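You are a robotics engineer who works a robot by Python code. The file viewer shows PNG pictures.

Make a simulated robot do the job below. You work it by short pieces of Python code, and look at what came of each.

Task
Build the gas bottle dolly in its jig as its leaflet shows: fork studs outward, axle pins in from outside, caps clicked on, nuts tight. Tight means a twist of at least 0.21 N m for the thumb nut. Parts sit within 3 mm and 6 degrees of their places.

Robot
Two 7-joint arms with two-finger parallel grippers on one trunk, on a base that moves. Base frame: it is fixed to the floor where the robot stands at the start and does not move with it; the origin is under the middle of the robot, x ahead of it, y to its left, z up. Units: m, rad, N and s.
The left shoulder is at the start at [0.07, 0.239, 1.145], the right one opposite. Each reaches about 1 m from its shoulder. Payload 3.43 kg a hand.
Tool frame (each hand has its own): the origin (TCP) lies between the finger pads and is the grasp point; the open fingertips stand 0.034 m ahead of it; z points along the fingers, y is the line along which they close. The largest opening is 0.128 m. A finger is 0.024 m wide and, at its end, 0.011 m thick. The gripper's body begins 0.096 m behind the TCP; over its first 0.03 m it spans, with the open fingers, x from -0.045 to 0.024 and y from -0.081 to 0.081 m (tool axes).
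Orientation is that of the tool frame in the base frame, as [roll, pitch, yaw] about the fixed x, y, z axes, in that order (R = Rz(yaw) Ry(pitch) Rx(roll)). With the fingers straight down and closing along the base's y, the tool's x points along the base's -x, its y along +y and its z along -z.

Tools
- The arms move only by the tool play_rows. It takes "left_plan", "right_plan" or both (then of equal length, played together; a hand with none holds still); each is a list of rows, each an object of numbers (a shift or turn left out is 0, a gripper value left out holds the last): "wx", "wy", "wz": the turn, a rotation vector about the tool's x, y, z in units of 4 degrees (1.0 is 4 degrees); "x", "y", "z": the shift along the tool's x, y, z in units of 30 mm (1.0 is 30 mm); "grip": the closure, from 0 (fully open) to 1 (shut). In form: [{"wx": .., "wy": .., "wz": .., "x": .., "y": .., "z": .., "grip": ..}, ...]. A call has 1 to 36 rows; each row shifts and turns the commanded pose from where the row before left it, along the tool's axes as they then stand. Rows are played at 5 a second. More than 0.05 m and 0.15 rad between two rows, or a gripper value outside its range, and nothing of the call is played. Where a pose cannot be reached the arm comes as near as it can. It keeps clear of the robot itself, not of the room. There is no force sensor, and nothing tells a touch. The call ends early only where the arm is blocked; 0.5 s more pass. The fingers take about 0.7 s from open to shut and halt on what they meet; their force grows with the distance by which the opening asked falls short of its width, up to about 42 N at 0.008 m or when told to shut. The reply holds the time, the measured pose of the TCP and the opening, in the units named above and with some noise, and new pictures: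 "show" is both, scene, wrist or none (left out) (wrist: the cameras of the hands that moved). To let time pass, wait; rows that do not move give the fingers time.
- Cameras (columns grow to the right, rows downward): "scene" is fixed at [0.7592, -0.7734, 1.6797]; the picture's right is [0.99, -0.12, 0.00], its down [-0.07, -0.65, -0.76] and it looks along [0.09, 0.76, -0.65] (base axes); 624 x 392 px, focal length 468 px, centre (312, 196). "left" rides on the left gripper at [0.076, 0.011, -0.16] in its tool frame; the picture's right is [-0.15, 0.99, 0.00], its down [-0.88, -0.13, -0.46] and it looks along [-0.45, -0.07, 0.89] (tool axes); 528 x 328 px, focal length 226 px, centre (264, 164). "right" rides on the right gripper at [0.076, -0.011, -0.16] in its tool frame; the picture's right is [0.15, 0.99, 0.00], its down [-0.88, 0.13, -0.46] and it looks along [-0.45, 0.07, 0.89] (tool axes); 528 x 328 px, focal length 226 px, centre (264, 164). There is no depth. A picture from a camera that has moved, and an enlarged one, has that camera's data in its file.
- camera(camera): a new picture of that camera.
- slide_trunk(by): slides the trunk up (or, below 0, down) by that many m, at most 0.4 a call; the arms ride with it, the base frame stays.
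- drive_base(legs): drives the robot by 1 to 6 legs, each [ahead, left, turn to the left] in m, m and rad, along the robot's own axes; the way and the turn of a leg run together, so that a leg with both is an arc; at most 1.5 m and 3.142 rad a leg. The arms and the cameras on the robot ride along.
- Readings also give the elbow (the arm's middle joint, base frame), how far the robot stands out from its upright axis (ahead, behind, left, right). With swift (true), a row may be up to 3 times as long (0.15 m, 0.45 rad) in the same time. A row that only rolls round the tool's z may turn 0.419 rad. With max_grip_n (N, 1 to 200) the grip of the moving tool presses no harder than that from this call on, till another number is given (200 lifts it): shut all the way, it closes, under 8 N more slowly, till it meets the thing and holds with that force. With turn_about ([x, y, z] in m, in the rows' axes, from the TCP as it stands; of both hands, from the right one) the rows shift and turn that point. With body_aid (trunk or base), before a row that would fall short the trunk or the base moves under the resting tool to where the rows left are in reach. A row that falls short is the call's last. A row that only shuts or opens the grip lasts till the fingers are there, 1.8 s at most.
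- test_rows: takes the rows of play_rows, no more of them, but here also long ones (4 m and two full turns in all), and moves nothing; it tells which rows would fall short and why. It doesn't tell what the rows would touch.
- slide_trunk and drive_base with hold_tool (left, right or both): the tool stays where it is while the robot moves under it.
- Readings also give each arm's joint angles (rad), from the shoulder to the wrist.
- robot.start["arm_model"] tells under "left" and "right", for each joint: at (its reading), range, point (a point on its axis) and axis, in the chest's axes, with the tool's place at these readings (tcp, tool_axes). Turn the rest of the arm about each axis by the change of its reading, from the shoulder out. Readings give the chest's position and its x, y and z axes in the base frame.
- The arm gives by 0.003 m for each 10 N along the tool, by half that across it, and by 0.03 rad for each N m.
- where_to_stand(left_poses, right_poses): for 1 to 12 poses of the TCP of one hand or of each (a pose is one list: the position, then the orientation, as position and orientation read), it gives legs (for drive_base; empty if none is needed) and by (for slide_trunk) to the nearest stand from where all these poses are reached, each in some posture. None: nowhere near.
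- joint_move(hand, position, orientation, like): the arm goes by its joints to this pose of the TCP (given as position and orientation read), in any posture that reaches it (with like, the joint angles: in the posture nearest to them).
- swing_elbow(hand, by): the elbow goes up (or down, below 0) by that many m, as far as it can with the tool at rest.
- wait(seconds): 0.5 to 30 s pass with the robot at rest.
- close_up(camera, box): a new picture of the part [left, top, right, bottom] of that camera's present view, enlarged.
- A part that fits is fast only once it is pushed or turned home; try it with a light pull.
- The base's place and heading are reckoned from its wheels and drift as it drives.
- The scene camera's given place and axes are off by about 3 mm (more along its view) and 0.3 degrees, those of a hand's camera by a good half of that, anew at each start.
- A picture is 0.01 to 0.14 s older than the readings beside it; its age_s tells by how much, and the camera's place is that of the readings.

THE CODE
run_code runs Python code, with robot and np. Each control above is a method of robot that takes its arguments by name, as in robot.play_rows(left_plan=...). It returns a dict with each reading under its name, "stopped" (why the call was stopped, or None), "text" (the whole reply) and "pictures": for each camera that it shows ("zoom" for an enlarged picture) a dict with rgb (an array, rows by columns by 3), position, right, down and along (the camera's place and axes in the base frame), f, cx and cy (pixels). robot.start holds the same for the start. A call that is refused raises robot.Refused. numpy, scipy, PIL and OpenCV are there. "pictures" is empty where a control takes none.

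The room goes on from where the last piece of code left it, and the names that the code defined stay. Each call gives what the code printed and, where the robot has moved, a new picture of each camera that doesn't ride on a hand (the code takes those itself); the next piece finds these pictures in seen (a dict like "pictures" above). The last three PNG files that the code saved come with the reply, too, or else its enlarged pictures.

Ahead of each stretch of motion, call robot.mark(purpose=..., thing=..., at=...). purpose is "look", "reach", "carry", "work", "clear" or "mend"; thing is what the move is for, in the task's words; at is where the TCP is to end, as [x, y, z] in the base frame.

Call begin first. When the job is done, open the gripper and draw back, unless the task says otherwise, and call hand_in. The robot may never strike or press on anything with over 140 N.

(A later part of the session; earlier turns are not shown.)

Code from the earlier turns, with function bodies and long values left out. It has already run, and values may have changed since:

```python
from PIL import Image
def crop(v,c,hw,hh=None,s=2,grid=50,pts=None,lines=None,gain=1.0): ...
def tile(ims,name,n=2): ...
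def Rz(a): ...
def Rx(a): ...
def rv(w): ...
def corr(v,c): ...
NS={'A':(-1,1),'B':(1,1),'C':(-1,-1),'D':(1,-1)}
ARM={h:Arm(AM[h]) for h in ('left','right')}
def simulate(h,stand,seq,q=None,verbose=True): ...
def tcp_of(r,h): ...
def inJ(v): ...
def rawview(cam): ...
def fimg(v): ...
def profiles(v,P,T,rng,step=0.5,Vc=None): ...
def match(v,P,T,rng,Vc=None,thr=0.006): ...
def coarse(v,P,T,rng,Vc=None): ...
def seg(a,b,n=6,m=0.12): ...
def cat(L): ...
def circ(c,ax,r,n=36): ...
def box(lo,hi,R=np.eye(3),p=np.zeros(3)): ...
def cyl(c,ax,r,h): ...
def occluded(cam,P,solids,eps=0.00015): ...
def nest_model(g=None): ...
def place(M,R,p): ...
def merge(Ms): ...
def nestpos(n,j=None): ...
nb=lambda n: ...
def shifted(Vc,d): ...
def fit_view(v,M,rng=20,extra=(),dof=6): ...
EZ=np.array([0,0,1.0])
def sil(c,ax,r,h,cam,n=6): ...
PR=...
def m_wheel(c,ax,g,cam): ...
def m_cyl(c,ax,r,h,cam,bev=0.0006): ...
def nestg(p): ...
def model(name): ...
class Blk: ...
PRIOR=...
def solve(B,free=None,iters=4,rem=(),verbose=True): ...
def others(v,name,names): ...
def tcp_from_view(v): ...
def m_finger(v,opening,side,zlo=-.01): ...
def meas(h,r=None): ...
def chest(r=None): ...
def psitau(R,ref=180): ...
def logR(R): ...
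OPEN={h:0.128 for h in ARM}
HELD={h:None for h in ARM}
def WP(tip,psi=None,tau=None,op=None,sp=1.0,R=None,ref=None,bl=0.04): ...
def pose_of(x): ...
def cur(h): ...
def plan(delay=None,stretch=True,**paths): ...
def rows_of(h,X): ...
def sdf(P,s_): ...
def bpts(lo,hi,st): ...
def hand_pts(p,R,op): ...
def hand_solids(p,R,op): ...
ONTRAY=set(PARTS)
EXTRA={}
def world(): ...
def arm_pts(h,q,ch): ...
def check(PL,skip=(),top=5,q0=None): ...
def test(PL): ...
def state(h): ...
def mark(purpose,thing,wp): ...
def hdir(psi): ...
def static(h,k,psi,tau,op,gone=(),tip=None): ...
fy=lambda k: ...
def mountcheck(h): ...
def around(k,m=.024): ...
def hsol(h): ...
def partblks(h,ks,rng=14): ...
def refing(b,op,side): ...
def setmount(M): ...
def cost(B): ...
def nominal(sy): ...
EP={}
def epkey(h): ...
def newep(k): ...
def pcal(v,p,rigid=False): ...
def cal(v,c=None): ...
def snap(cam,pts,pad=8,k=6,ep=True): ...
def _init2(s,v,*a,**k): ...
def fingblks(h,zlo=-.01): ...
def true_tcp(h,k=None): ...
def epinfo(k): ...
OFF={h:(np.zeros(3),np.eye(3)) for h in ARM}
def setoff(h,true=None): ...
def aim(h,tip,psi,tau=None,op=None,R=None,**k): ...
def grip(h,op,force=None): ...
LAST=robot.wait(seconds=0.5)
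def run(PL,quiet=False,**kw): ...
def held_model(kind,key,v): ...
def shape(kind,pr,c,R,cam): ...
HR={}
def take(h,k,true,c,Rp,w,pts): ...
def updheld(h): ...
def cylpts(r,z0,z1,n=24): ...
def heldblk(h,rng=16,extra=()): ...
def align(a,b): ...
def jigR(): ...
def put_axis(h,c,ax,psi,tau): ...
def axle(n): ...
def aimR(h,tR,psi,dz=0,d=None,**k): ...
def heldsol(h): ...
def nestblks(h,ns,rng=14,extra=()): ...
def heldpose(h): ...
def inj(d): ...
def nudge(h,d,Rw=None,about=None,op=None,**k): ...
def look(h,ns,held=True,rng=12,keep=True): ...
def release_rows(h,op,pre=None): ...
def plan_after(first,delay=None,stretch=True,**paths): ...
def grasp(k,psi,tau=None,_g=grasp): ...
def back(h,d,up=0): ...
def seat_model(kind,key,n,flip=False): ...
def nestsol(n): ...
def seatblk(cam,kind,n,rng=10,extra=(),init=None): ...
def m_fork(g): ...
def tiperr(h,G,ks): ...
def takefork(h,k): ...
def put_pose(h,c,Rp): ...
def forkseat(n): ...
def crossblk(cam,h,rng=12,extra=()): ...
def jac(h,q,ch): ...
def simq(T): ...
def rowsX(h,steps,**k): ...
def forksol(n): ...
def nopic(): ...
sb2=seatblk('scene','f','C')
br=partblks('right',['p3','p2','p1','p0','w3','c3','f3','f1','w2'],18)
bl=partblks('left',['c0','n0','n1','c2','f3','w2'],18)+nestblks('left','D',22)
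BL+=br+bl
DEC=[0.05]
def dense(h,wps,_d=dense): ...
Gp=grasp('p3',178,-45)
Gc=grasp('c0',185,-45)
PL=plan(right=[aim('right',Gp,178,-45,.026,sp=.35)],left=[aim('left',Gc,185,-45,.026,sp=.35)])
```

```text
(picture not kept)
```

```python
run({h:np.array([np.r_[cur(h)['x'],0.0]]) for h in ARM},max_grip_n=30)
ONTRAY-={'p3','c0'}
br=partblks('right',['p2','p1','w3','c3','f1']);bl=partblks('left',['n0','n1','c2','f3'])+nestblks('left','D',16)
solve(br+bl,free=[epkey('right'),epkey('left')],rem=(3,),verbose=False);epinfo(epkey('right'));epinfo(epkey('left'))
PR['pin']=np.array([.0070,.0124,.003,.036,.002]);PRIOR['pin']=(PR['pin'].copy(),np.array([.0001,.0002,.0003,.003,.001]))
def m_pin(c,ax,g,cam):
    """origin under the head, ax toward the head"""
    rh,hh,r,L,ch=g;E,S=m_cyl(c+ax*hh/2,ax,rh,hh,cam,.001)
    return cat([E,sil(c-ax*(L-ch)/2,ax,r,L-ch,cam,14),circ(c-ax*L,ax,r*.6,12)]),S+[cyl(c-ax*(L-ch)/2,ax,r,L-ch),cyl(c-ax*L/2,ax,r*.6,L)]
def shape(kind,pr,c,R,cam,_s=shape):
    return m_pin(c,R[:,2],pr['pin'],cam) if kind=='p' else _s(kind,pr,c,R,cam)
PINPTS=np.vstack([cylpts(.007,0,.0124,12),cylpts(.003,-.037,0,8)]);CAPPTS=cylpts(.0071,-.0068,.0068,12)
def takepc(h,k):
    if k[0]=='p': take(h,k,true_tcp(h),np.r_[PR[k],PR['zr'][0]],np.eye(3),.014,PINPTS)
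    else: take(h,k,true_tcp(h),np.r_[PR[k],PR['zt'][0]+PR['cap'][1]/2],np.eye(3),.014,CAPPTS)
    key='h_'+k;PRIOR[key]=(PR[key].copy(),np.array([.0005,.0003,.0005,.015,.03,.015]));print(key,np.round(PR[key]*1000,2))
takepc('right','p3');takepc('left','c0')
hr=heldblk('right',10,extra=world()['rack']);hl=heldblk('left',10);solve([hr,hl],free=['h_p3','h_c0'],rem=(3,));updheld('right');updheld('left')
PL=plan(right=[nudge('right',[0,0,.042],sp=.35)]);check(PL,skip=['rack'])
tile([hr.show(sz=600,gain=2),hl.show(sz=600,gain=1.3)],'a.png',2)
```

```text
clock 44.6 chest z 1.1477
left tip [ 135.1 -301.   839.1] psi/tau [185.2 -45.2] off mm [ 0.31 -0.01  0.98] off mrad [3.5 0.4 4. ] open 0.0129 q [1.616, 0.075, -1.953, 1.969, 0.757, -1.593, 2.124]
right tip [ 388.2 -507.5  882.3] psi/tau [177.6 -45.4] off mm [-1.54  0.68  0.83] off mrad [ 1.3 -3.5 -5.9] open 0.0123 q [1.468, 0.646, -1.597, 1.471, -2.342, 1.018, -2.037]
ep_r_44.6 true-reading [-0.61 -0.64 -0.64] [-1.3  0.3 -0.1] true-cam [-1.96  0.22  0.89] [ 0.1  0.1 -1.1] true-cmd [-2.15  0.04  0.19] [-0.  -3.3 -6. ]
ep_l_44.6 true-reading [-1.88  0.27 -1.03] [-1.8  3.2 -1.7] true-cam [-1.55 -2.66 -0.79] [ 0.3  1.5 -1.2] true-cmd [-1.57  0.26 -0.05] [1.7 3.5 2.3]
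h_p3 [12.05  0.   36.73  0.    0.    0.  ]
h_c0 [ 8.51  0.   31.07  0.    0.    0.  ]
h_p3 [11.27 -0.08 36.26 -3.05 36.27  3.16] +- [ 0.17  0.08  0.43 11.91  5.56 11.55]
h_c0 [ 8.48 -0.04 31.16  4.9  -2.35 -4.9 ] +- [ 0.13  0.06  0.38 11.86  6.59 11.88]
r:h_p3:22:0.59 l:h_c0:30:0.50
right rows 6 ikerr 0.0000 margin (0.59, 5, 3) q [ 1.53  0.64 -1.59  1.45 -2.26  1.04 -2.1 ] | shelf:4.8@5 tray:13.8@0 table:19.8@0 n3:25.2@0 p2:35.2@0
  between arms 113 mm @0
at 45 s; pictures: scene, a.png
```

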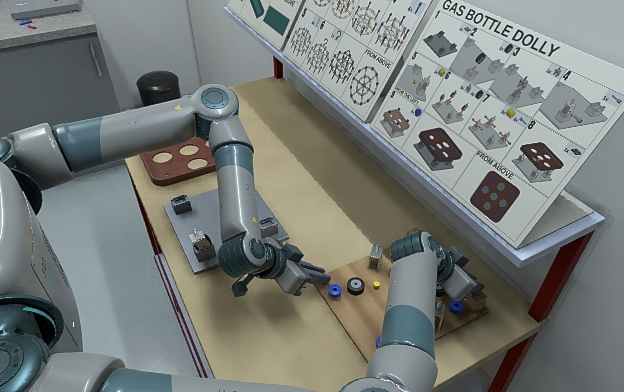

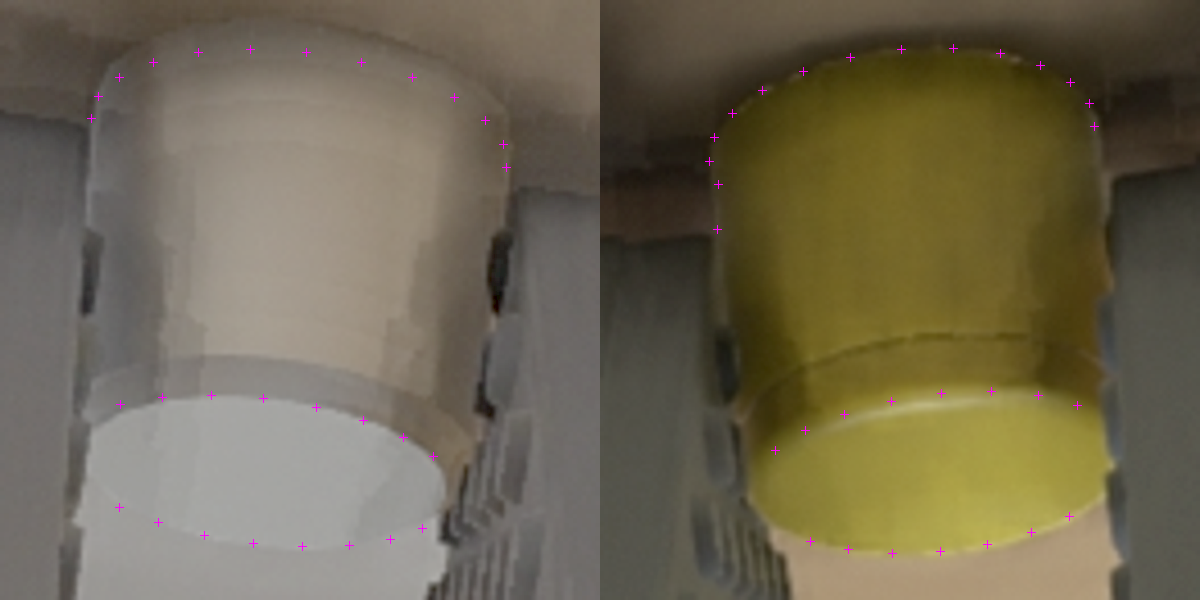

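```python
def m_pin(c,ax,g,cam):
    rh,hh,r,L,ch=g;b=.001
    E=cat([circ(c+ax*hh,ax,rh-b,24),circ(c+ax*(hh-b),ax,rh,24),circ(c,ax,rh,24),sil(c+ax*(hh-b)/2,ax,rh,hh-b,cam),sil(c-ax*(L-ch)/2,ax,r,L-ch,cam,14),circ(c-ax*L,ax,r-ch*.5,16),circ(c-ax*(L-ch),ax,r,16)])
    return E,[cyl(c+ax*(hh-b)/2,ax,rh,hh-b),cyl(c+ax*hh/2,ax,rh-b,hh),cyl(c-ax*(L-ch)/2,ax,r,L-ch),cyl(c-ax*L/2,ax,r-ch*.5,L)]
PR['h_p3']=PRIOR['h_p3'][0].copy();updheld('right')
def outv(n): return jigR()[:,1]*NS[n][1]
LEG=.0127
def cap_pose(h,n,gap):
    """open end `gap` from the inner leg's face"""
    return put_axis(h,axle(n)-outv(n)*(LEG+gap+PR['cap'][1]/2),-outv(n),90 if h=='right' else 270,45)
def pin_pose(h,n,gap):
    """underside of the head `gap` from the outer leg's face"""
    return put_axis(h,axle(n)+outv(n)*(LEG+gap),outv(n),90 if h=='right' else 270,45)
OFF['left']=(np.array([-.001,0,-.0005]),np.eye(3))
tc=cap_pose('left','C',.020);print(tc[0],psitau(tc[1],270))
c=cur('left')['x']
wl=[WP(c[:3]+[-.01,.01,.12],190,-35,sp=.8,bl=.06),aimR('left',tc,270,.10,d=[.03,.02,0],bl=.05),aimR('left',tc,270,0,sp=.6)]
PL=plan(right=[nudge('right',[0,0,.041],sp=.25)],left=wl,stretch=False);check(PL,skip=['rack','tray']);test(PL)
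```

```text
[-0.082  -0.0535  0.8655] (np.float64(269.2502730323687), np.float64(45.117428151040514))
left rows 25 ikerr 0.0000 margin (0.18, 6, 6) q [ 1.08  1.32 -1.31  2.29  1.9  -0.88  2.3 ] | table:13.1@0 n0:15.8@0 C:16.1@24 fC:20.0@24 wC:23.7@24
right rows 25 ikerr 0.0000 margin (0.59, 5, 3) q [ 1.51  0.64 -1.56  1.45 -2.27  1.05 -2.11] | shelf:5.6@5 table:19.5@0 n3:26.3@0 p2:35.2@0 w3:49.5@0
  between arms 106 mm @3
  test: every row is in reach
at 45 s; pictures: scene
```

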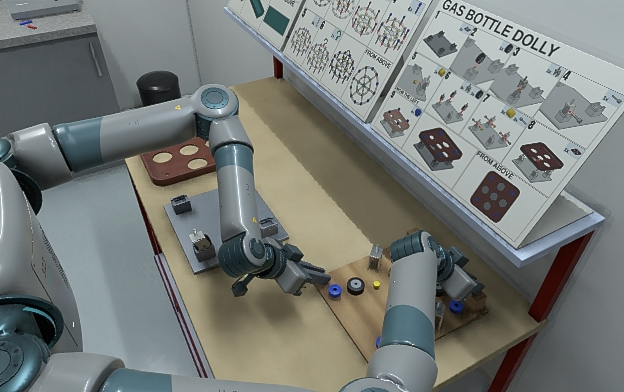

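```python
DEC[0]=.2
PL=plan(right=[nudge('right',[0,0,.041],sp=.25)],left=[nudge('left',[0,0,.05],sp=.3)]);DEC[0]=.05
mark('carry','axle pin',aimR('right',pin_pose('right','C',.04),90));run(PL)
br=partblks('right',['p2','p1','w3','c3']);solve(br,free=[epkey('right')],rem=(3,),verbose=False);epinfo(epkey('right'))
hr=heldblk('right',12,extra=world()['rack']);xs=crossblk('scene','right')
tile([hr.show(hw=260,sz=700,gain=2),xs.show(hw=100,sz=700,gain=2)],'a.png',2)
```

```text
clock 46.2 chest z 1.146
right tip [ 387.7 -506.8  923.3] psi/tau [177.5 -45.3] off mm [-2.03  1.37  0.8 ] off mrad [ 0.6 -2.5 -6.6] open 0.0122 q [1.527, 0.651, -1.581, 1.485, -2.281, 1.063, -2.075]
left tip [ 132.9 -301.7  888.7] psi/tau [185.  -45.1] off mm [-1.88 -0.64  0.53] off mrad [2.6 2.3 1.3] open 0.0129 q [1.696, 0.089, -1.888, 2.004, 0.85, -1.614, 2.094]
ep_r_46.2 true-reading [ 0.32 -0.64 -1.27] [-0.1  0.3  0.9] true-cam [-0.6   1.23 -0.  ] [-0.5  2.4  0.7] true-cmd [-1.71  0.73 -0.47] [ 0.5 -2.2 -5.7]
code18:16: RuntimeWarning: Mean of empty slice.
  d=coarse(v,P,T,rng) if rng else np.zeros(2); x=np.r_[d,0,0]; c0=Vc.proj(P).mean(0)
numpy/_core/_methods.py:136: RuntimeWarning: invalid value encountered in divide
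  ret = um.true_divide(
Traceback (most recent call last):
  File "code52", line 7, in <module>
    tile([hr.show(hw=260,sz=700,gain=2),xs.show(hw=100,sz=700,gain=2)],'a.png',2)
                                        ~~~~~~~^^^^^^^^^^^^^^^^^^^^^^
  File "code19", line 52, in show
    return crop(Vc,(q.max(0)+q.min(0))/2,hw,s=sz/2/hw,grid=0,pts=q,gain=gain)
                    ~~~~~^^^
ValueError: zero-size array to reduction operation maximum which has no identity
at 46 s; pictures: scene, 874_zoom.png, 875_zoom.png, 878_zoom.png
```

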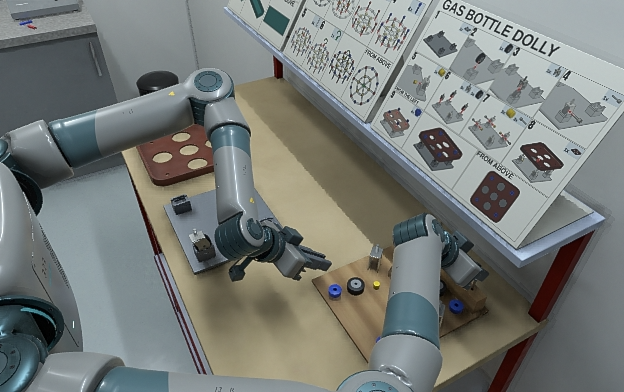

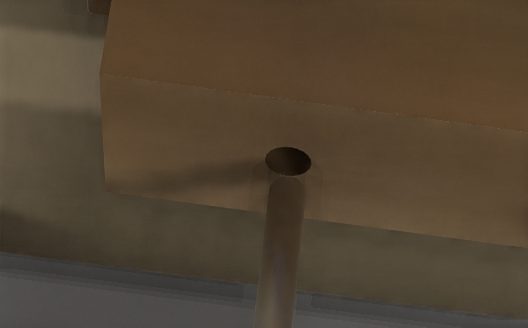

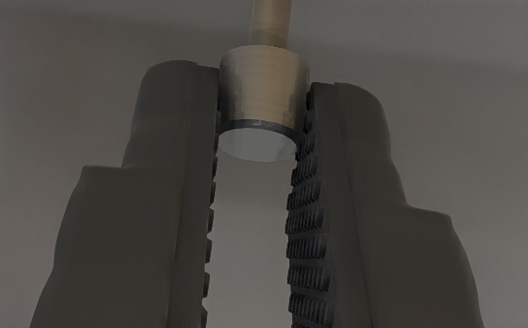

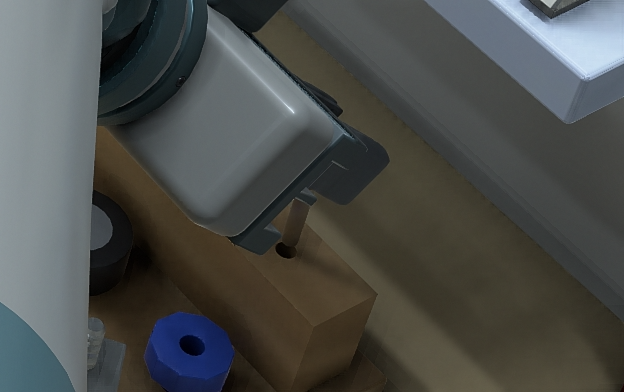

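```python
def hand_solids(p,R,op):
    S=[box([-.024,-.063,-.15],[.024,.063,-.096],R,p),box([-.045,-.02,-.15],[-.024,.02,-.105],R,p),cyl(p-R[:,2]*.2,R[:,2],.043,.11)]
    for k in(-1,1): S+=[box([-.0118,k*op/2,.005],[.0118,k*(op/2+.0105),.034],R,p),box([-.012,k*op/2,-.096],[.012,k*(op/2+.017),.005],R,p)]
    return S
hr=heldblk('right',10,extra=world()['rack']);xs=crossblk('scene','right',6)
tile([hr.show(hw=220,sz=800,gain=2.5),xs.show(hw=60,sz=800,gain=2.5)],'a.png',2)
```

```text
at 46 s; pictures: a.png
```

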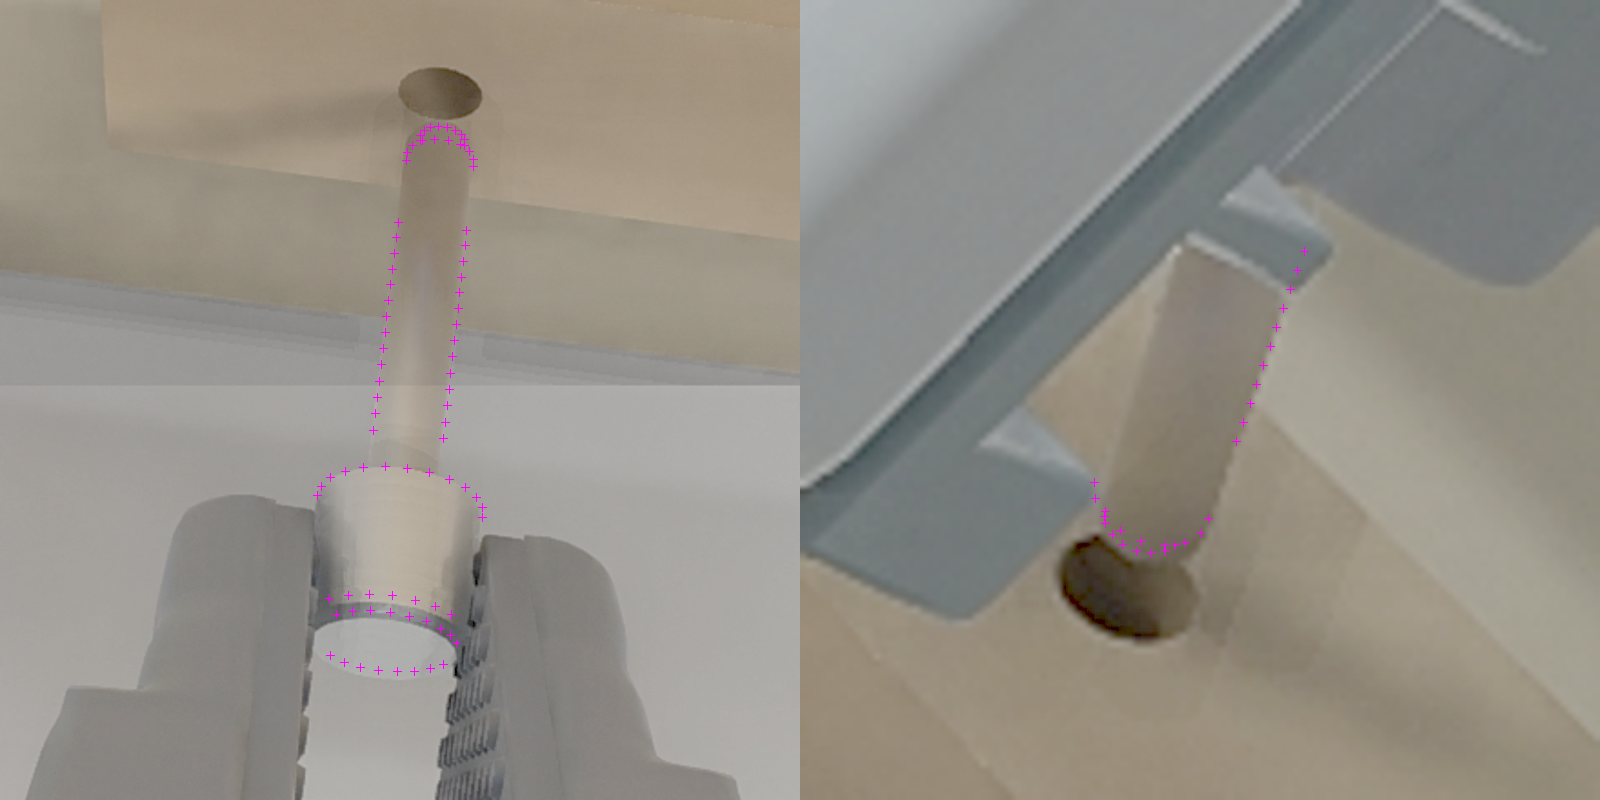

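```python
PR['pin']=np.array([.0070,.0130,.00295,.036,.0012]);PRIOR['pin']=(PR['pin'].copy(),np.array([.0001,.0003,.0001,.001,.0004]))
def m_pin(c,ax,g,cam):
    rh,hh,r,L,ch=g;b=.001
    E=cat([circ(c+ax*hh,ax,rh-b,24),circ(c+ax*(hh-b),ax,rh,24),circ(c,ax,rh,24),sil(c+ax*(hh-b)/2,ax,rh,hh-b,cam),sil(c-ax*(L-ch)/2,ax,r,L-ch,cam,14),circ(c-ax*L,ax,r-ch*.8,16),circ(c-ax*(L-ch),ax,r,16)])
    return E,[cyl(c+ax*(hh-b)/2,ax,rh,hh-b),cyl(c+ax*hh/2,ax,rh-b,hh),cyl(c-ax*(L-ch)/2,ax,r,L-ch),cyl(c-ax*L/2,ax,r-ch*.8,L)]
hr.first(6);xs.first(4);solve([hr,xs],free=['h_p3','pin'],rem=(3,));updheld('right');HB=[hr,xs]
OFF['right']=(np.array([-.0006,0,-.0005]),rv([0,0,-.003]))
tp=pin_pose('right','C',.043);tc=cap_pose('left','C',.020);print(tp[0],psitau(tp[1],90))
c=cur('left')['x']
wl=[WP(c[:3]+[-.015,.02,.07],195,-32,sp=.8,bl=.06),aimR('left',tc,270,.10,d=[.03,.02,0],bl=.05),aimR('left',tc,270,0,sp=.6)]
wr=[nudge('right',[-.13,0,.075],sp=.8,bl=.06),aimR('right',tp,90,.07,d=[.05,-.09,0],bl=.07),aimR('right',tp,90,0,d=[0,-.025,0],bl=.02),aimR('right',tp,90,0,sp=.4)]
PL=plan(right=wr,left=wl,stretch=False,delay={'right':1});check(PL,skip=['tray']);test(PL)
```

```text
h_p3 [11.98 -0.11 36.46  1.91 -6.11 -1.92] +- [ 0.09  0.06  0.22 10.78  5.26 10.7 ]
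pin [ 6.99 12.96  2.93 36.76  0.99] +- [0.07 0.1  0.04 0.27 0.26]
r:h_p3:84:0.29 s:h_p3:24:0.16
[-0.0825 -0.163   0.8668] (np.float64(89.61284667721303), np.float64(44.983125960457265))
left rows 29 ikerr 0.0000 margin (0.17, 6, 5) q [ 1.12  1.33 -1.36  2.3   1.91 -0.87  2.3 ] | C:16.1@23 fC:20.0@23 wC:23.7@23 plate:26.2@23 table:36.2@23
right rows 29 ikerr 0.0000 margin (0.17, 4, 23) q [ 1.45  0.55 -1.73  2.32 -2.04  0.72  0.34] | rack:4.1@0 shelf:5.6@0 fC:6.0@28 C:6.2@28 wC:9.7@28
  between arms 75 mm @9
  test: every row is in reach
at 46 s; pictures: scene
```

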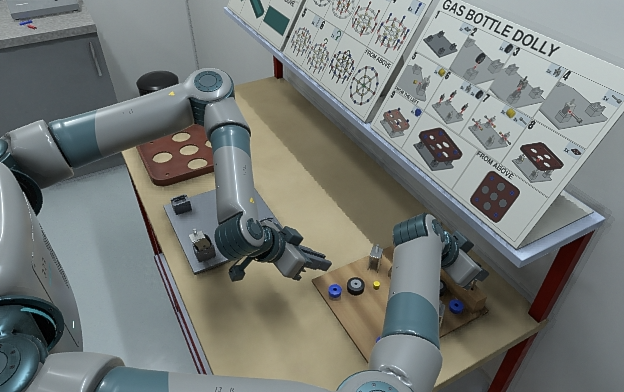

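```python
run(PL)
def both(name='a.png'): Image.fromarray(np.vstack([robot.camera(camera=h)['pictures'][h]['rgb'] for h in('left','right')])).resize((1056,1312),Image.LANCZOS).save(name)
both()
```

```text
clock 53.1 chest z 1.1459
right tip [ -83.8 -164.2  867.8] psi/tau [89.5 45. ] off mm [-1.97 -1.18  0.56] off mrad [-0.1  1.8 -4.6] open 0.0122 q [1.161, 0.552, -1.386, 2.344, -1.988, 1.007, 0.188]
left tip [-81.1 -53.1 867.8] psi/tau [269.   45.3] off mm [-0.18  0.4   1.75] off mrad [-2.5  3.3 -3.7] open 0.0129 q [1.154, 1.333, -1.379, 2.313, 1.909, -0.869, 2.307]
at 53 s; pictures: scene, a.png
```

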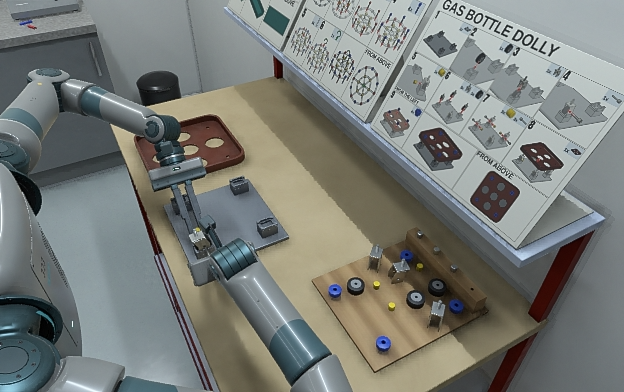

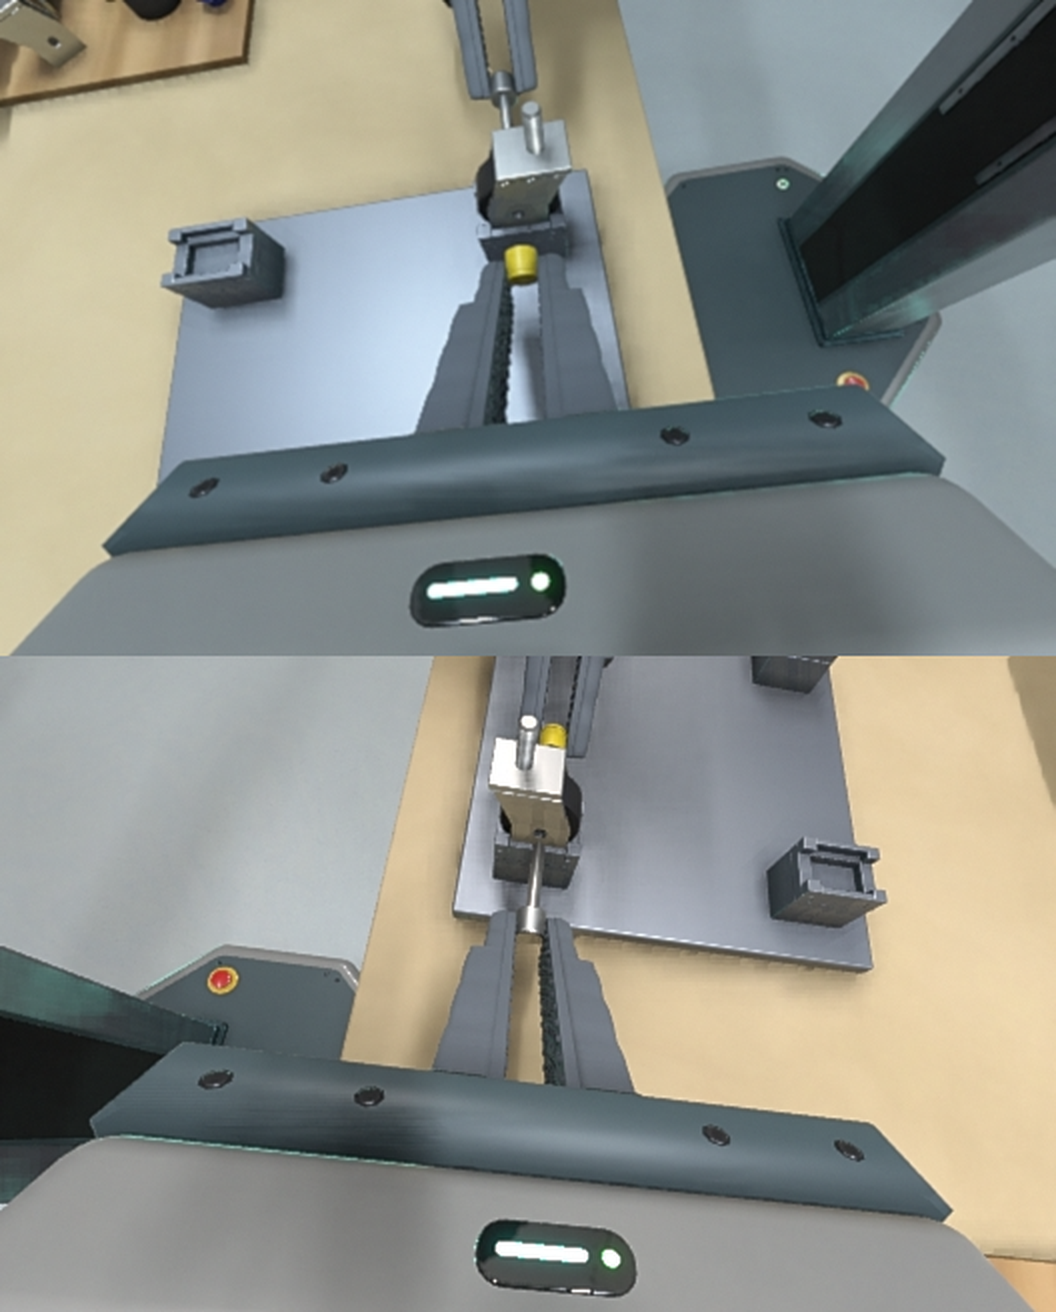

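```python
def seatpose(kind,n):
    key=kind+n;Rj=jigR();c=nestpos(n,PR['jig'])+EZ*(PR['nest'][5]+(.01396 if kind!='f' else 0))+Rj@PR[key][:3]
    R0=(Rz(np.pi) if NS[n][0]<0 else np.eye(3)) if kind=='f' else Rx(-np.pi/2*NS[n][1]*(1 if kind!='c' else -1))
    return c,Rj@rv(PR[key][3:])@R0
def heldtrue_sol(h):
    if not HELD[h]: return []
    c,R=heldpose(h);return shape(HELD[h]['k'][0],PR,c,R,np.array([0,0,2.]))[1]
def handtrue_sol(h): return hand_solids(*true_tcp(h),LAST[h+'_opening'])
def held_any(h):
    H=HELD[h];k=epkey(h);v0=EP[k]['v'];key=H['key'];kind=H['k'][0]
    def fn(pr,c):
        p,R=tcp_from_view(corr(v0,pr[k]));return shape(kind,pr,p+R@pr[key][:3],R@rv(pr[key][3:])@HR[key],c)
    return [k,key,{'w':'wheel','f':'fork','c':'cap','p':'pin','n':'nut'}[kind]],fn
def loose(kind,n):
    key=kind+n
    if key not in PR: PR[key]=np.zeros(6)
    PRIOR[key]=(np.zeros(6),np.array([.0006,.0006,.0004,.015,.015,.02]))
NEI={'A':'B','B':'A','C':'D','D':'C'}
class Blk2(Blk):
    def __init__(s,*a,**k): Blk.__init__(s,*a,**k);s.keys=list(dict.fromkeys(s.keys))
def look2(n,hands=('left','right'),free=(),rng=14,parts='fw',scene=True):
    B={};fr=list(free)
    for kind in parts: loose(kind,n);fr.append(kind+n)
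    for h in hands:
        fr.append(epkey(h))
        if HELD[h]: fr.append(HELD[h]['key'])
    def sols():
        S={'n':nestsol(n)}
        for kind in parts: S[kind]=shape(kind,PR,*seatpose(kind,n),np.array([0,0,2.]))[1]
        for h in ARM: S['H'+h]=handtrue_sol(h);S['h'+h]=heldtrue_sol(h)
        return S
    ex=lambda S,me:sum([v for k,v in S.items() if k!=me],[])
    V={}
    for h in hands:
        pts=[nestpos(n,PR['jig'])+[a*.026,b*.017,c] for a in(-1,1) for b in(-1,1) for c in(.058 if 'f' in parts else 0.03,-.034)]
        for g in hands:
            if HELD[g]: p,R=true_tcp(g);pts+=list(HELD[g]['pts']@R.T+p)
        V[h]=snap(h,pts,2);S=sols();m=NEI[n]
        v2=snap(h,[nestpos(m,PR['jig'])+[a*.022,b*.017,c] for a in(-1,1) for b in(-1,1) for c in(0,-.034)],2)
        B[h,'nei']=Blk2(v2,m,extra=ex(S,'')+sum([v for k,v in EXTRA.items() if k[1]==m],[])).first(rng)
        if 'f' in parts: B[h,'f']=Blk2(V[h],'f'+n,seat_model('f','f'+n,n),extra=ex(S,'f')).first(rng)
        else: B[h,'n']=Blk2(V[h],n,extra=ex(S,'n')).first(rng)
    solve(list(B.values()),free=[epkey(h) for h in hands],verbose=False);S=sols()
    if scene: V['scene']=snap('scene',pts,3)
    for h in V:
        if h!='scene': B[h,'n']=Blk2(V[h],n,extra=ex(S,'n')).first(3)
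        for kind in parts:
            if h!='scene': B[h,kind]=Blk2(V[h],kind+n,seat_model(kind,kind+n,n),extra=ex(S,kind),sig=.4 if kind=='f' else .6).first(5)
        for g in hands:
            if HELD[g]:
                bl=Blk2(V[h],HELD[g]['key'],held_any(g),extra=ex(S,'h'+g),sig=.4 if h!='scene' else .8);Vc=pcal(V[h],PR);(P,T),Ss=bl.fn(PR,Vc.pos)
                if (~occluded(Vc.pos,P,list(Ss)+bl.extra)).sum()>=12: B[h,'h'+g]=bl.first(8 if g==h else 5)
    solve(list(B.values()),free=fr,rem=(3,2.5),iters=3,verbose=False)
    for h in hands:
        if HELD[h]: updheld(h);print(HELD[h]['key'],np.round(PR[HELD[h]['key']]*1000,2))
        epinfo(epkey(h))
    for k in list(free)+[kind+n for kind in parts]: print(k,np.round(PR[k]*1000,2))
    print(' '.join('%s-%s:%d:%.2f'%(h[0],k,len(x.idx),np.median(np.abs(x.err(PR))) if len(x.idx) else -1) for (h,k),x in B.items()))
    return B,V
def show2(B,V,n,hw=230,sz=760,gain=1.4,name='a.png',pts=True,dz=0.0):
    ims=[]
    for h,v in V.items():
        if h=='scene': continue
        Vc=pcal(v,PR);Q=[]
        for (g,k),b in B.items():
            if g==h and k!='nei': Q+=list(Vc.proj(b.fn(PR,Vc.pos)[0][0][b.idx]))
        ims.append(crop(Vc,axle(n)+EZ*dz,hw,s=sz/2/hw,grid=0,pts=Q if pts else None,gain=gain))
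    tile(ims,name,2)
def hole(n,side):
    c,R=seatpose('f',n);y=R[:,1]*np.sign(R[:,1]@outv(n));return c+R[:,2]*PR['fork'][8]+y*side*PR['fork'][2],y
def pinrep(h,n):
    c,R=heldpose(h);tip=c-R[:,2]*PR['pin'][3];ho,y=hole(n,1)
    print('pin tip - hole',inj(tip-ho),'head - hole',inj(c-ho),'axis err',inj(R[:,2]-y),'wheel - fork',inj(seatpose('w',n)[0]-hole(n,0)[0]));return c,R,tip
def caprep(h,n):
    c,R=heldpose(h);m=c-R[:,2]*PR['cap'][1]/2;ho,y=hole(n,-1);print('cap mouth - inner hole',inj(m-ho),'axis err',inj(R[:,2]+y));return c,R,m
B,V=look2('C',free=['pin']);pinrep('right','C');caprep('left','C');show2(B,V,'C',hw=330)
```

```text
h_c0 [  8.58  -0.08  31.09  -0.3  -42.19   0.29]
ep_l_53.1 true-reading [ 0.22  0.74 -0.42] [1.  1.  1.2] true-cam [1.53 0.8  0.29] [-0.9 -0.2  0.2] true-cmd [0.04 1.13 1.34] [-1.5  4.2 -2.5]
h_p3 [11.92  0.04 36.57  1.26 -8.58 -1.27]
ep_r_53.1 true-reading [ 1.38  0.21 -0.21] [1.  0.7 0.2] true-cam [ 1.13 -0.73  0.21] [-0.5 -0.9  0.6] true-cmd [-0.59 -0.98  0.35] [ 0.9  2.5 -4.4]
pin [ 6.94 12.98  2.97 36.67  0.98]
fC [-0.08 -0.61  0.35 -1.85  9.56 -4.6 ]
wC [ -0.49  -0.23   0.43   9.28  -0.03 -13.42]
l-nei:127:0.35 l-f:72:0.53 r-nei:133:0.28 r-f:76:0.58 l-n:54:0.37 l-w:28:0.58 l-hleft:32:0.39 l-hright:49:0.26 r-n:60:0.48 r-w:30:0.46 r-hleft:15:0.18 r-hright:87:0.28 s-hright:18:0.26
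pin tip - hole [ 0.28 -6.65  0.35] head - hole [  0.2  -43.33   0.41] axis err [ 2.32 -0.01 -0.27] wheel - fork [-0.54  0.36  0.12]
cap mouth - inner hole [ 0.91 21.69  1.42] axis err [ 5.45 -0.77 40.15]
at 53 s; pictures: a.png
```

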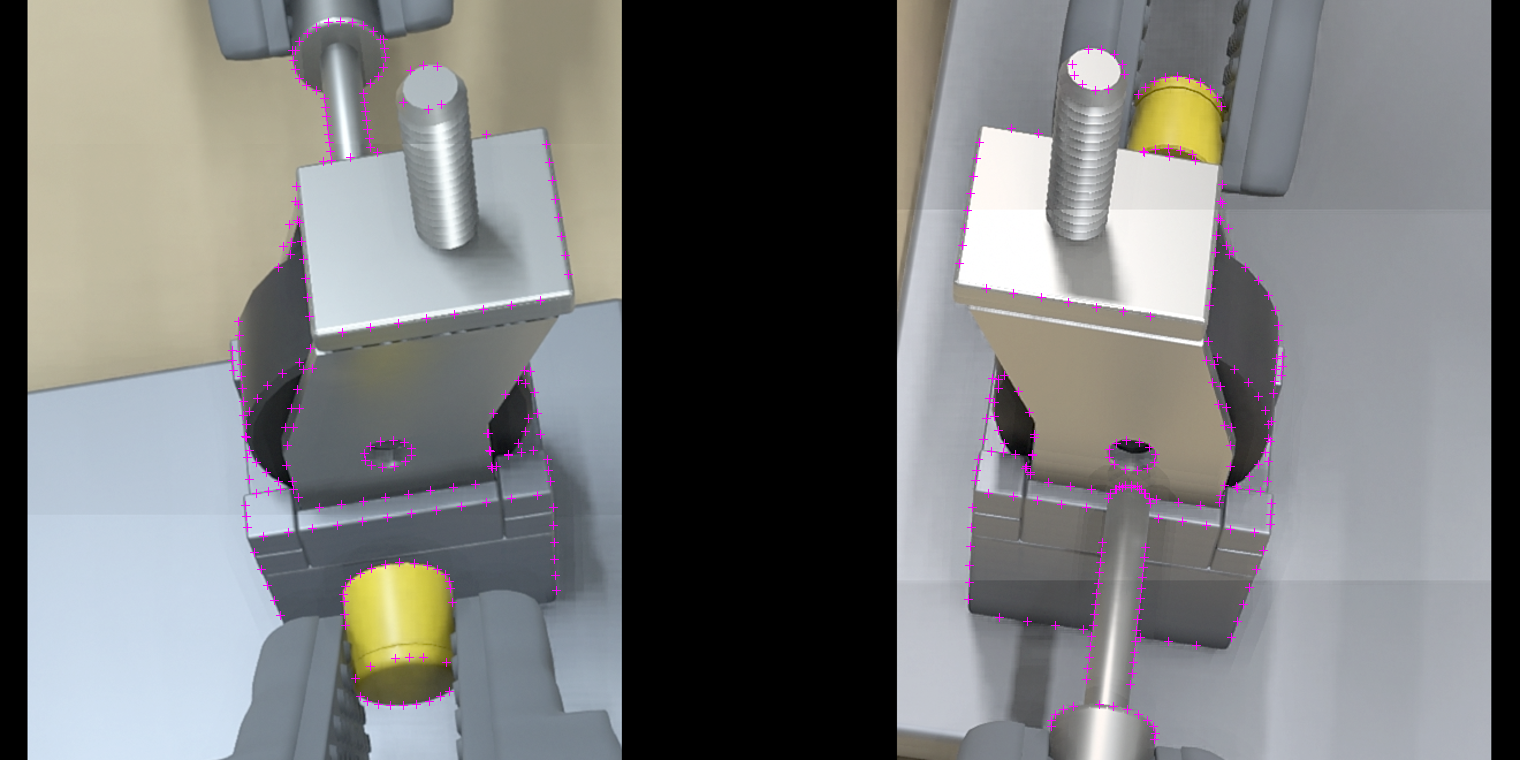

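```python
PRIOR['h_c0']=(PRIOR['h_c0'][0],np.array([.0005,.0003,.0005,.008,.006,.008]))
def creep(h,d,n,Rw=None,about=None,lead=None):
    """n rows; the sideways part `lead` of the shift is done in the first third"""
    d=np.array(d,float);lead=np.zeros(3) if lead is None else np.array(lead,float);X=[]
    for i in range(1,n+1):
        f=i/n;g=min(1,i/max(1,n//3));Rf=None if Rw is None else rv(logR(Rw)*g)
        X.append(np.r_[nudge(h,(d-lead)*f+lead*g,Rf,about)['x'],OPEN[h]])
    return np.array(X)
Rj=jigR()
run({'right':creep('right',Rj@[-.00045,.0056,-.0005],4,lead=Rj@[-.00045,0,-.0005]),'left':creep('left',Rj@[-.0009,-.006,-.0014],4,lead=Rj@[-.0009,0,-.0014])})
B,V=look2('C');pinrep('right','C');caprep('left','C');show2(B,V,'C',hw=130,pts=False,gain=1.6)
```

```text
clock 54.3 chest z 1.1459
right tip [ -83.5 -157.4  866.9] psi/tau [89.6 45. ] off mm [-1.19 -0.04  0.08] off mrad [ 0.9  2.5 -3.9] open 0.0122 q [1.159, 0.534, -1.388, 2.335, -1.998, 1.014, 0.199]
left tip [-82.2 -59.7 864.8] psi/tau [269.1  45.2] off mm [-0.34 -0.14  0.23] off mrad [-1.5  4.  -3.4] open 0.0129 q [1.15, 1.321, -1.382, 2.323, 1.887, -0.86, 2.334]
h_c0 [ 8.6  -0.06 30.95 -1.06 -0.72  1.06]
ep_l_54.3 true-reading [0.13 1.24 0.63] [-0.9  0.6  1.1] true-cam [-0.25  0.02  1.07] [-0.1  0.8 -1.7] true-cmd [-0.2   1.1   0.86] [-2.4  4.6 -2.4]
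h_p3 [12.06  0.03 36.75  2.99 20.75 -3.09]
ep_r_54.3 true-reading [ 0.95 -0.39  0.19] [-0.   0.8 -0.6] true-cam [ 1.34 -0.11 -0.6 ] [ 0.2 -0.8  1.7] true-cmd [-0.23 -0.42  0.27] [ 0.9  3.4 -4.5]
fC [-0.12 -0.49  0.39  1.03 12.11 -6.09]
wC [ -0.36  -0.23   0.28   2.82  -0.01 -19.48]
l-nei:127:0.44 l-f:71:0.44 r-nei:133:0.31 r-f:65:0.68 l-n:53:0.23 l-w:31:0.68 l-hleft:29:0.16 l-hright:43:0.76 r-n:58:0.43 r-w:32:0.59 r-hright:84:0.47 s-hright:21:1.39
pin tip - hole [ 0.13 -0.36  0.82] head - hole [  0.13 -37.02  -0.2 ] axis err [  6.12   0.37 -26.72] wheel - fork [-0.41  0.28 -0.06]
cap mouth - inner hole [-0.27 15.67 -0.12] axis err [ 4.69 -0.05 -5.06]
at 54 s; pictures: scene, a.png
```

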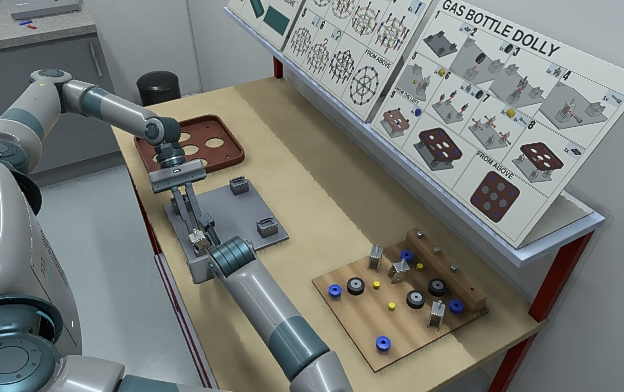

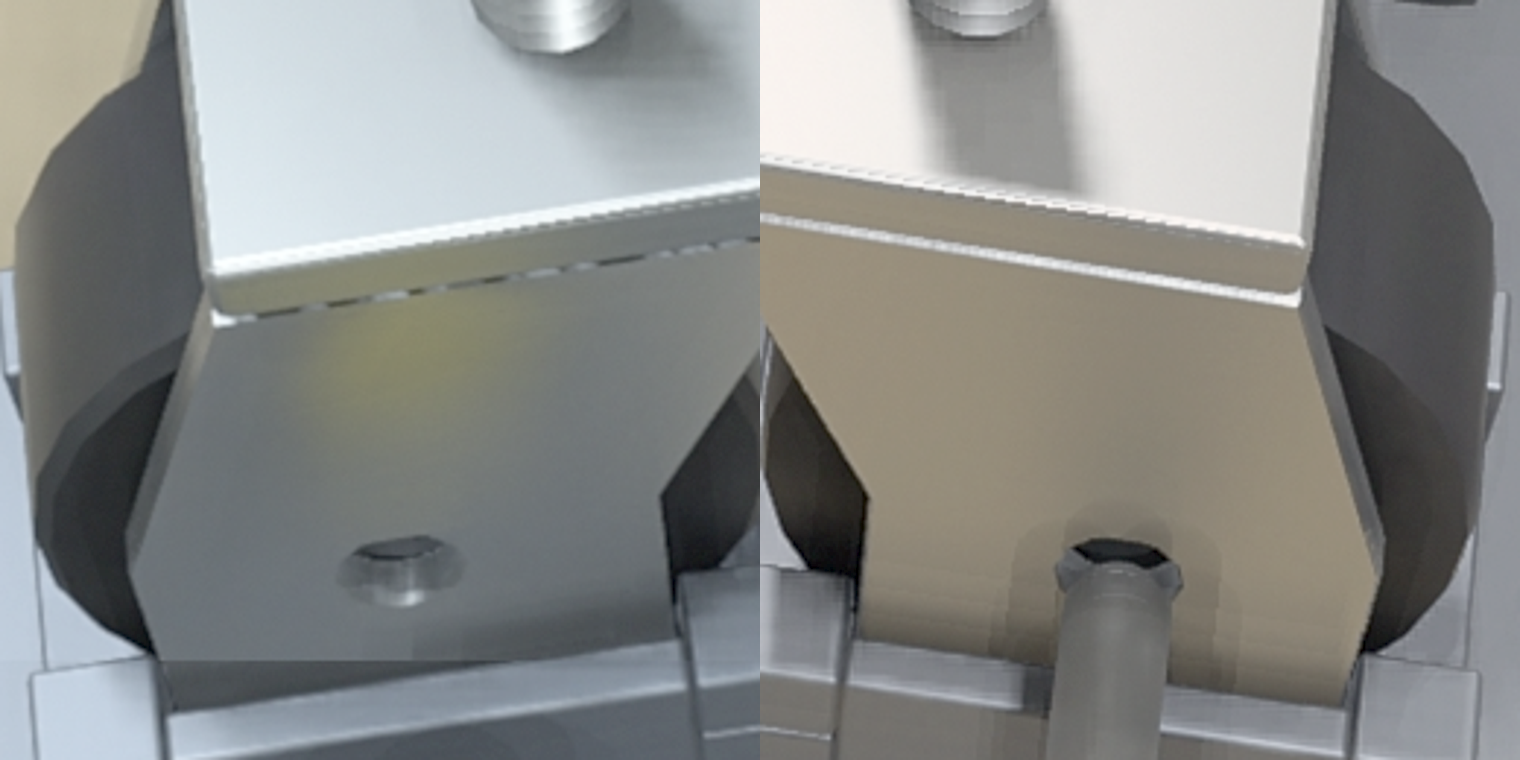

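```python
PR['h_p3']=np.array([11.92,0.04,36.57,1.26,-8,-1.27])/1000;PRIOR['h_p3']=(PR['h_p3'].copy(),np.array([.0001,.0001,.0001,.003,.003,.003]));updheld('right')
mark('work','axle pin',aimR('right',pin_pose('right','C',0),90))
run({'right':creep('right',Rj@[-.0002,.008,0],5,lead=Rj@[-.0002,0,0])})
B,V=look2('C');pinrep('right','C');show2(B,V,'C',hw=260,pts=False,gain=1.6)
```

```text
clock 55.6 chest z 1.1459
right tip [ -84.8 -151.4  867.4] psi/tau [89.6 45. ] off mm [-2.32 -2.05  0.58] off mrad [ 0.9  2.5 -3.9] open 0.0122 q [1.157, 0.513, -1.388, 2.33, -2.011, 1.021, 0.213]
h_c0 [ 8.59 -0.04 30.91  1.34  2.02 -1.34]
ep_l_55.6 true-reading [0.15 1.2  0.71] [-1.2  1.9  1.1] true-cam [-0.28 -0.02  1.11] [ 0.   0.9 -1.9] true-cmd [-0.25  0.87  1.04] [-2.7  4.4 -2.9]
h_p3 [11.91  0.02 36.59  1.69 -6.69 -1.7 ]
ep_r_55.6 true-reading [ 1.52  1.12 -0.45] [ 1.8  0.2 -1.2] true-cam [ 0.09 -0.9   0.24] [-0.2  1.3  1.3] true-cmd [-0.8  -0.93  0.13] [ 2.8  2.7 -5. ]
fC [ -0.33  -0.41   0.27   3.38  13.64 -12.53]
wC [ -0.43  -0.2    0.31   6.8   -0.03 -17.24]
l-nei:131:0.39 l-f:70:0.51 r-nei:132:0.26 r-f:68:0.68 l-n:52:0.30 l-w:33:0.62 l-hleft:32:0.25 l-hright:31:1.07 r-n:57:0.43 r-w:35:0.53 r-hright:68:0.25
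pin tip - hole [-0.29  6.85 -0.09] head - hole [ -0.37 -29.82  -0.17] axis err [10.21 -0.08  1.13] wheel - fork [-0.29  0.26  0.08]
at 56 s; pictures: scene, a.png
```

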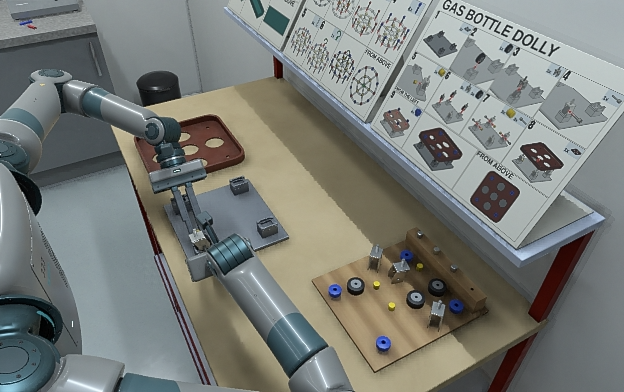

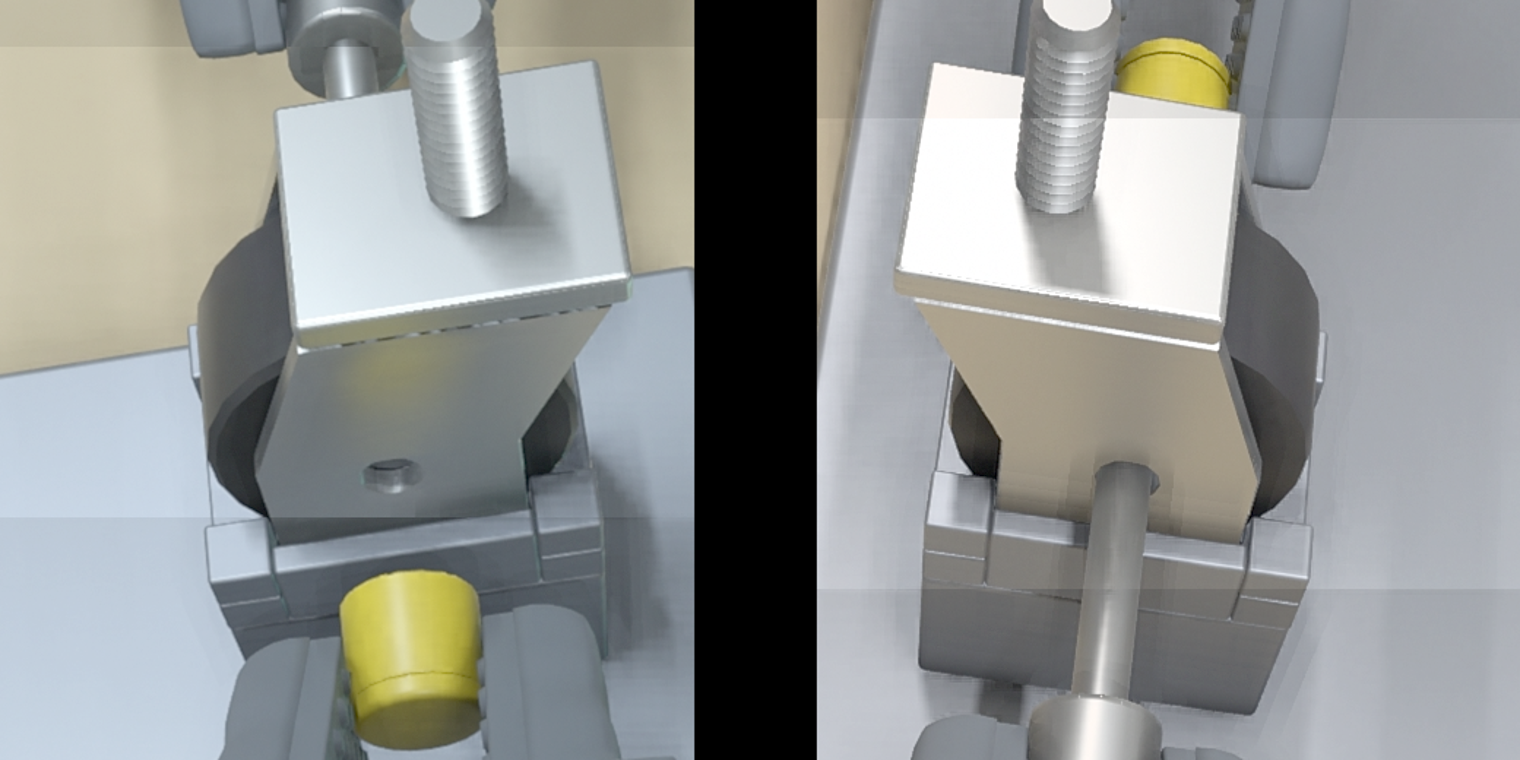

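```python
run({'right':creep('right',Rj@[.0005,.0293,.0001],10,lead=Rj@[.0005,0,.0001])})
B,V=look2('C');pinrep('right','C');caprep('left','C');show2(B,V,'C',hw=260,pts=False,gain=1.6)
```

```text
clock 58.0 chest z 1.1459
right tip [ -83.4 -120.9  868.4] psi/tau [89.6 45. ] off mm [-1.67 -0.79  1.48] off mrad [ 0.9  2.5 -3.9] open 0.0122 q [1.155, 0.433, -1.388, 2.286, -2.037, 1.045, 0.244]
h_c0 [ 8.49 -0.12 31.2  -2.62  4.59  2.62]
ep_l_58.0 true-reading [-0.2   1.28  0.82] [-1.1  0.8  1.8] true-cam [-0.64  0.07  1.21] [ 0.2 -0.  -1.3] true-cmd [-0.56  1.04  1.15] [-2.6  3.4 -2.2]
h_p3 [11.91  0.   36.6   1.81 -9.31 -1.82]
ep_r_58.0 true-reading [ 1.58  0.09 -0.9 ] [ 1.1 -1.2 -0.5] true-cam [ 0.07  0.07 -0.28] [ 1.5 -2.1 -0.3] true-cmd [-0.09 -0.71  0.58] [ 2.   1.3 -4.3]
fC [-0.11 -0.05  0.24  6.37 13.74 -5.08]
wC [  0.43  -0.18   0.28   5.44  -0.02 -15.29]
l-nei:132:0.46 l-f:64:0.69 r-nei:133:0.40 r-f:54:0.62 l-n:50:0.39 l-w:30:0.61 l-hleft:31:0.32 l-hright:31:0.62 r-n:26:0.13 r-w:32:0.50 r-hleft:12:0.12 r-hright:42:0.23
pin tip - hole [ 0.54 36.08  0.4 ] head - hole [ 0.49 -0.6   0.44] axis err [ 3.68 -0.03  7.57] wheel - fork [ 0.35 -0.04  0.09]
cap mouth - inner hole [-0.6  15.13  0.04] axis err [  7.73  -0.1  -15.95]
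at 58 s; pictures: scene, a.png
```

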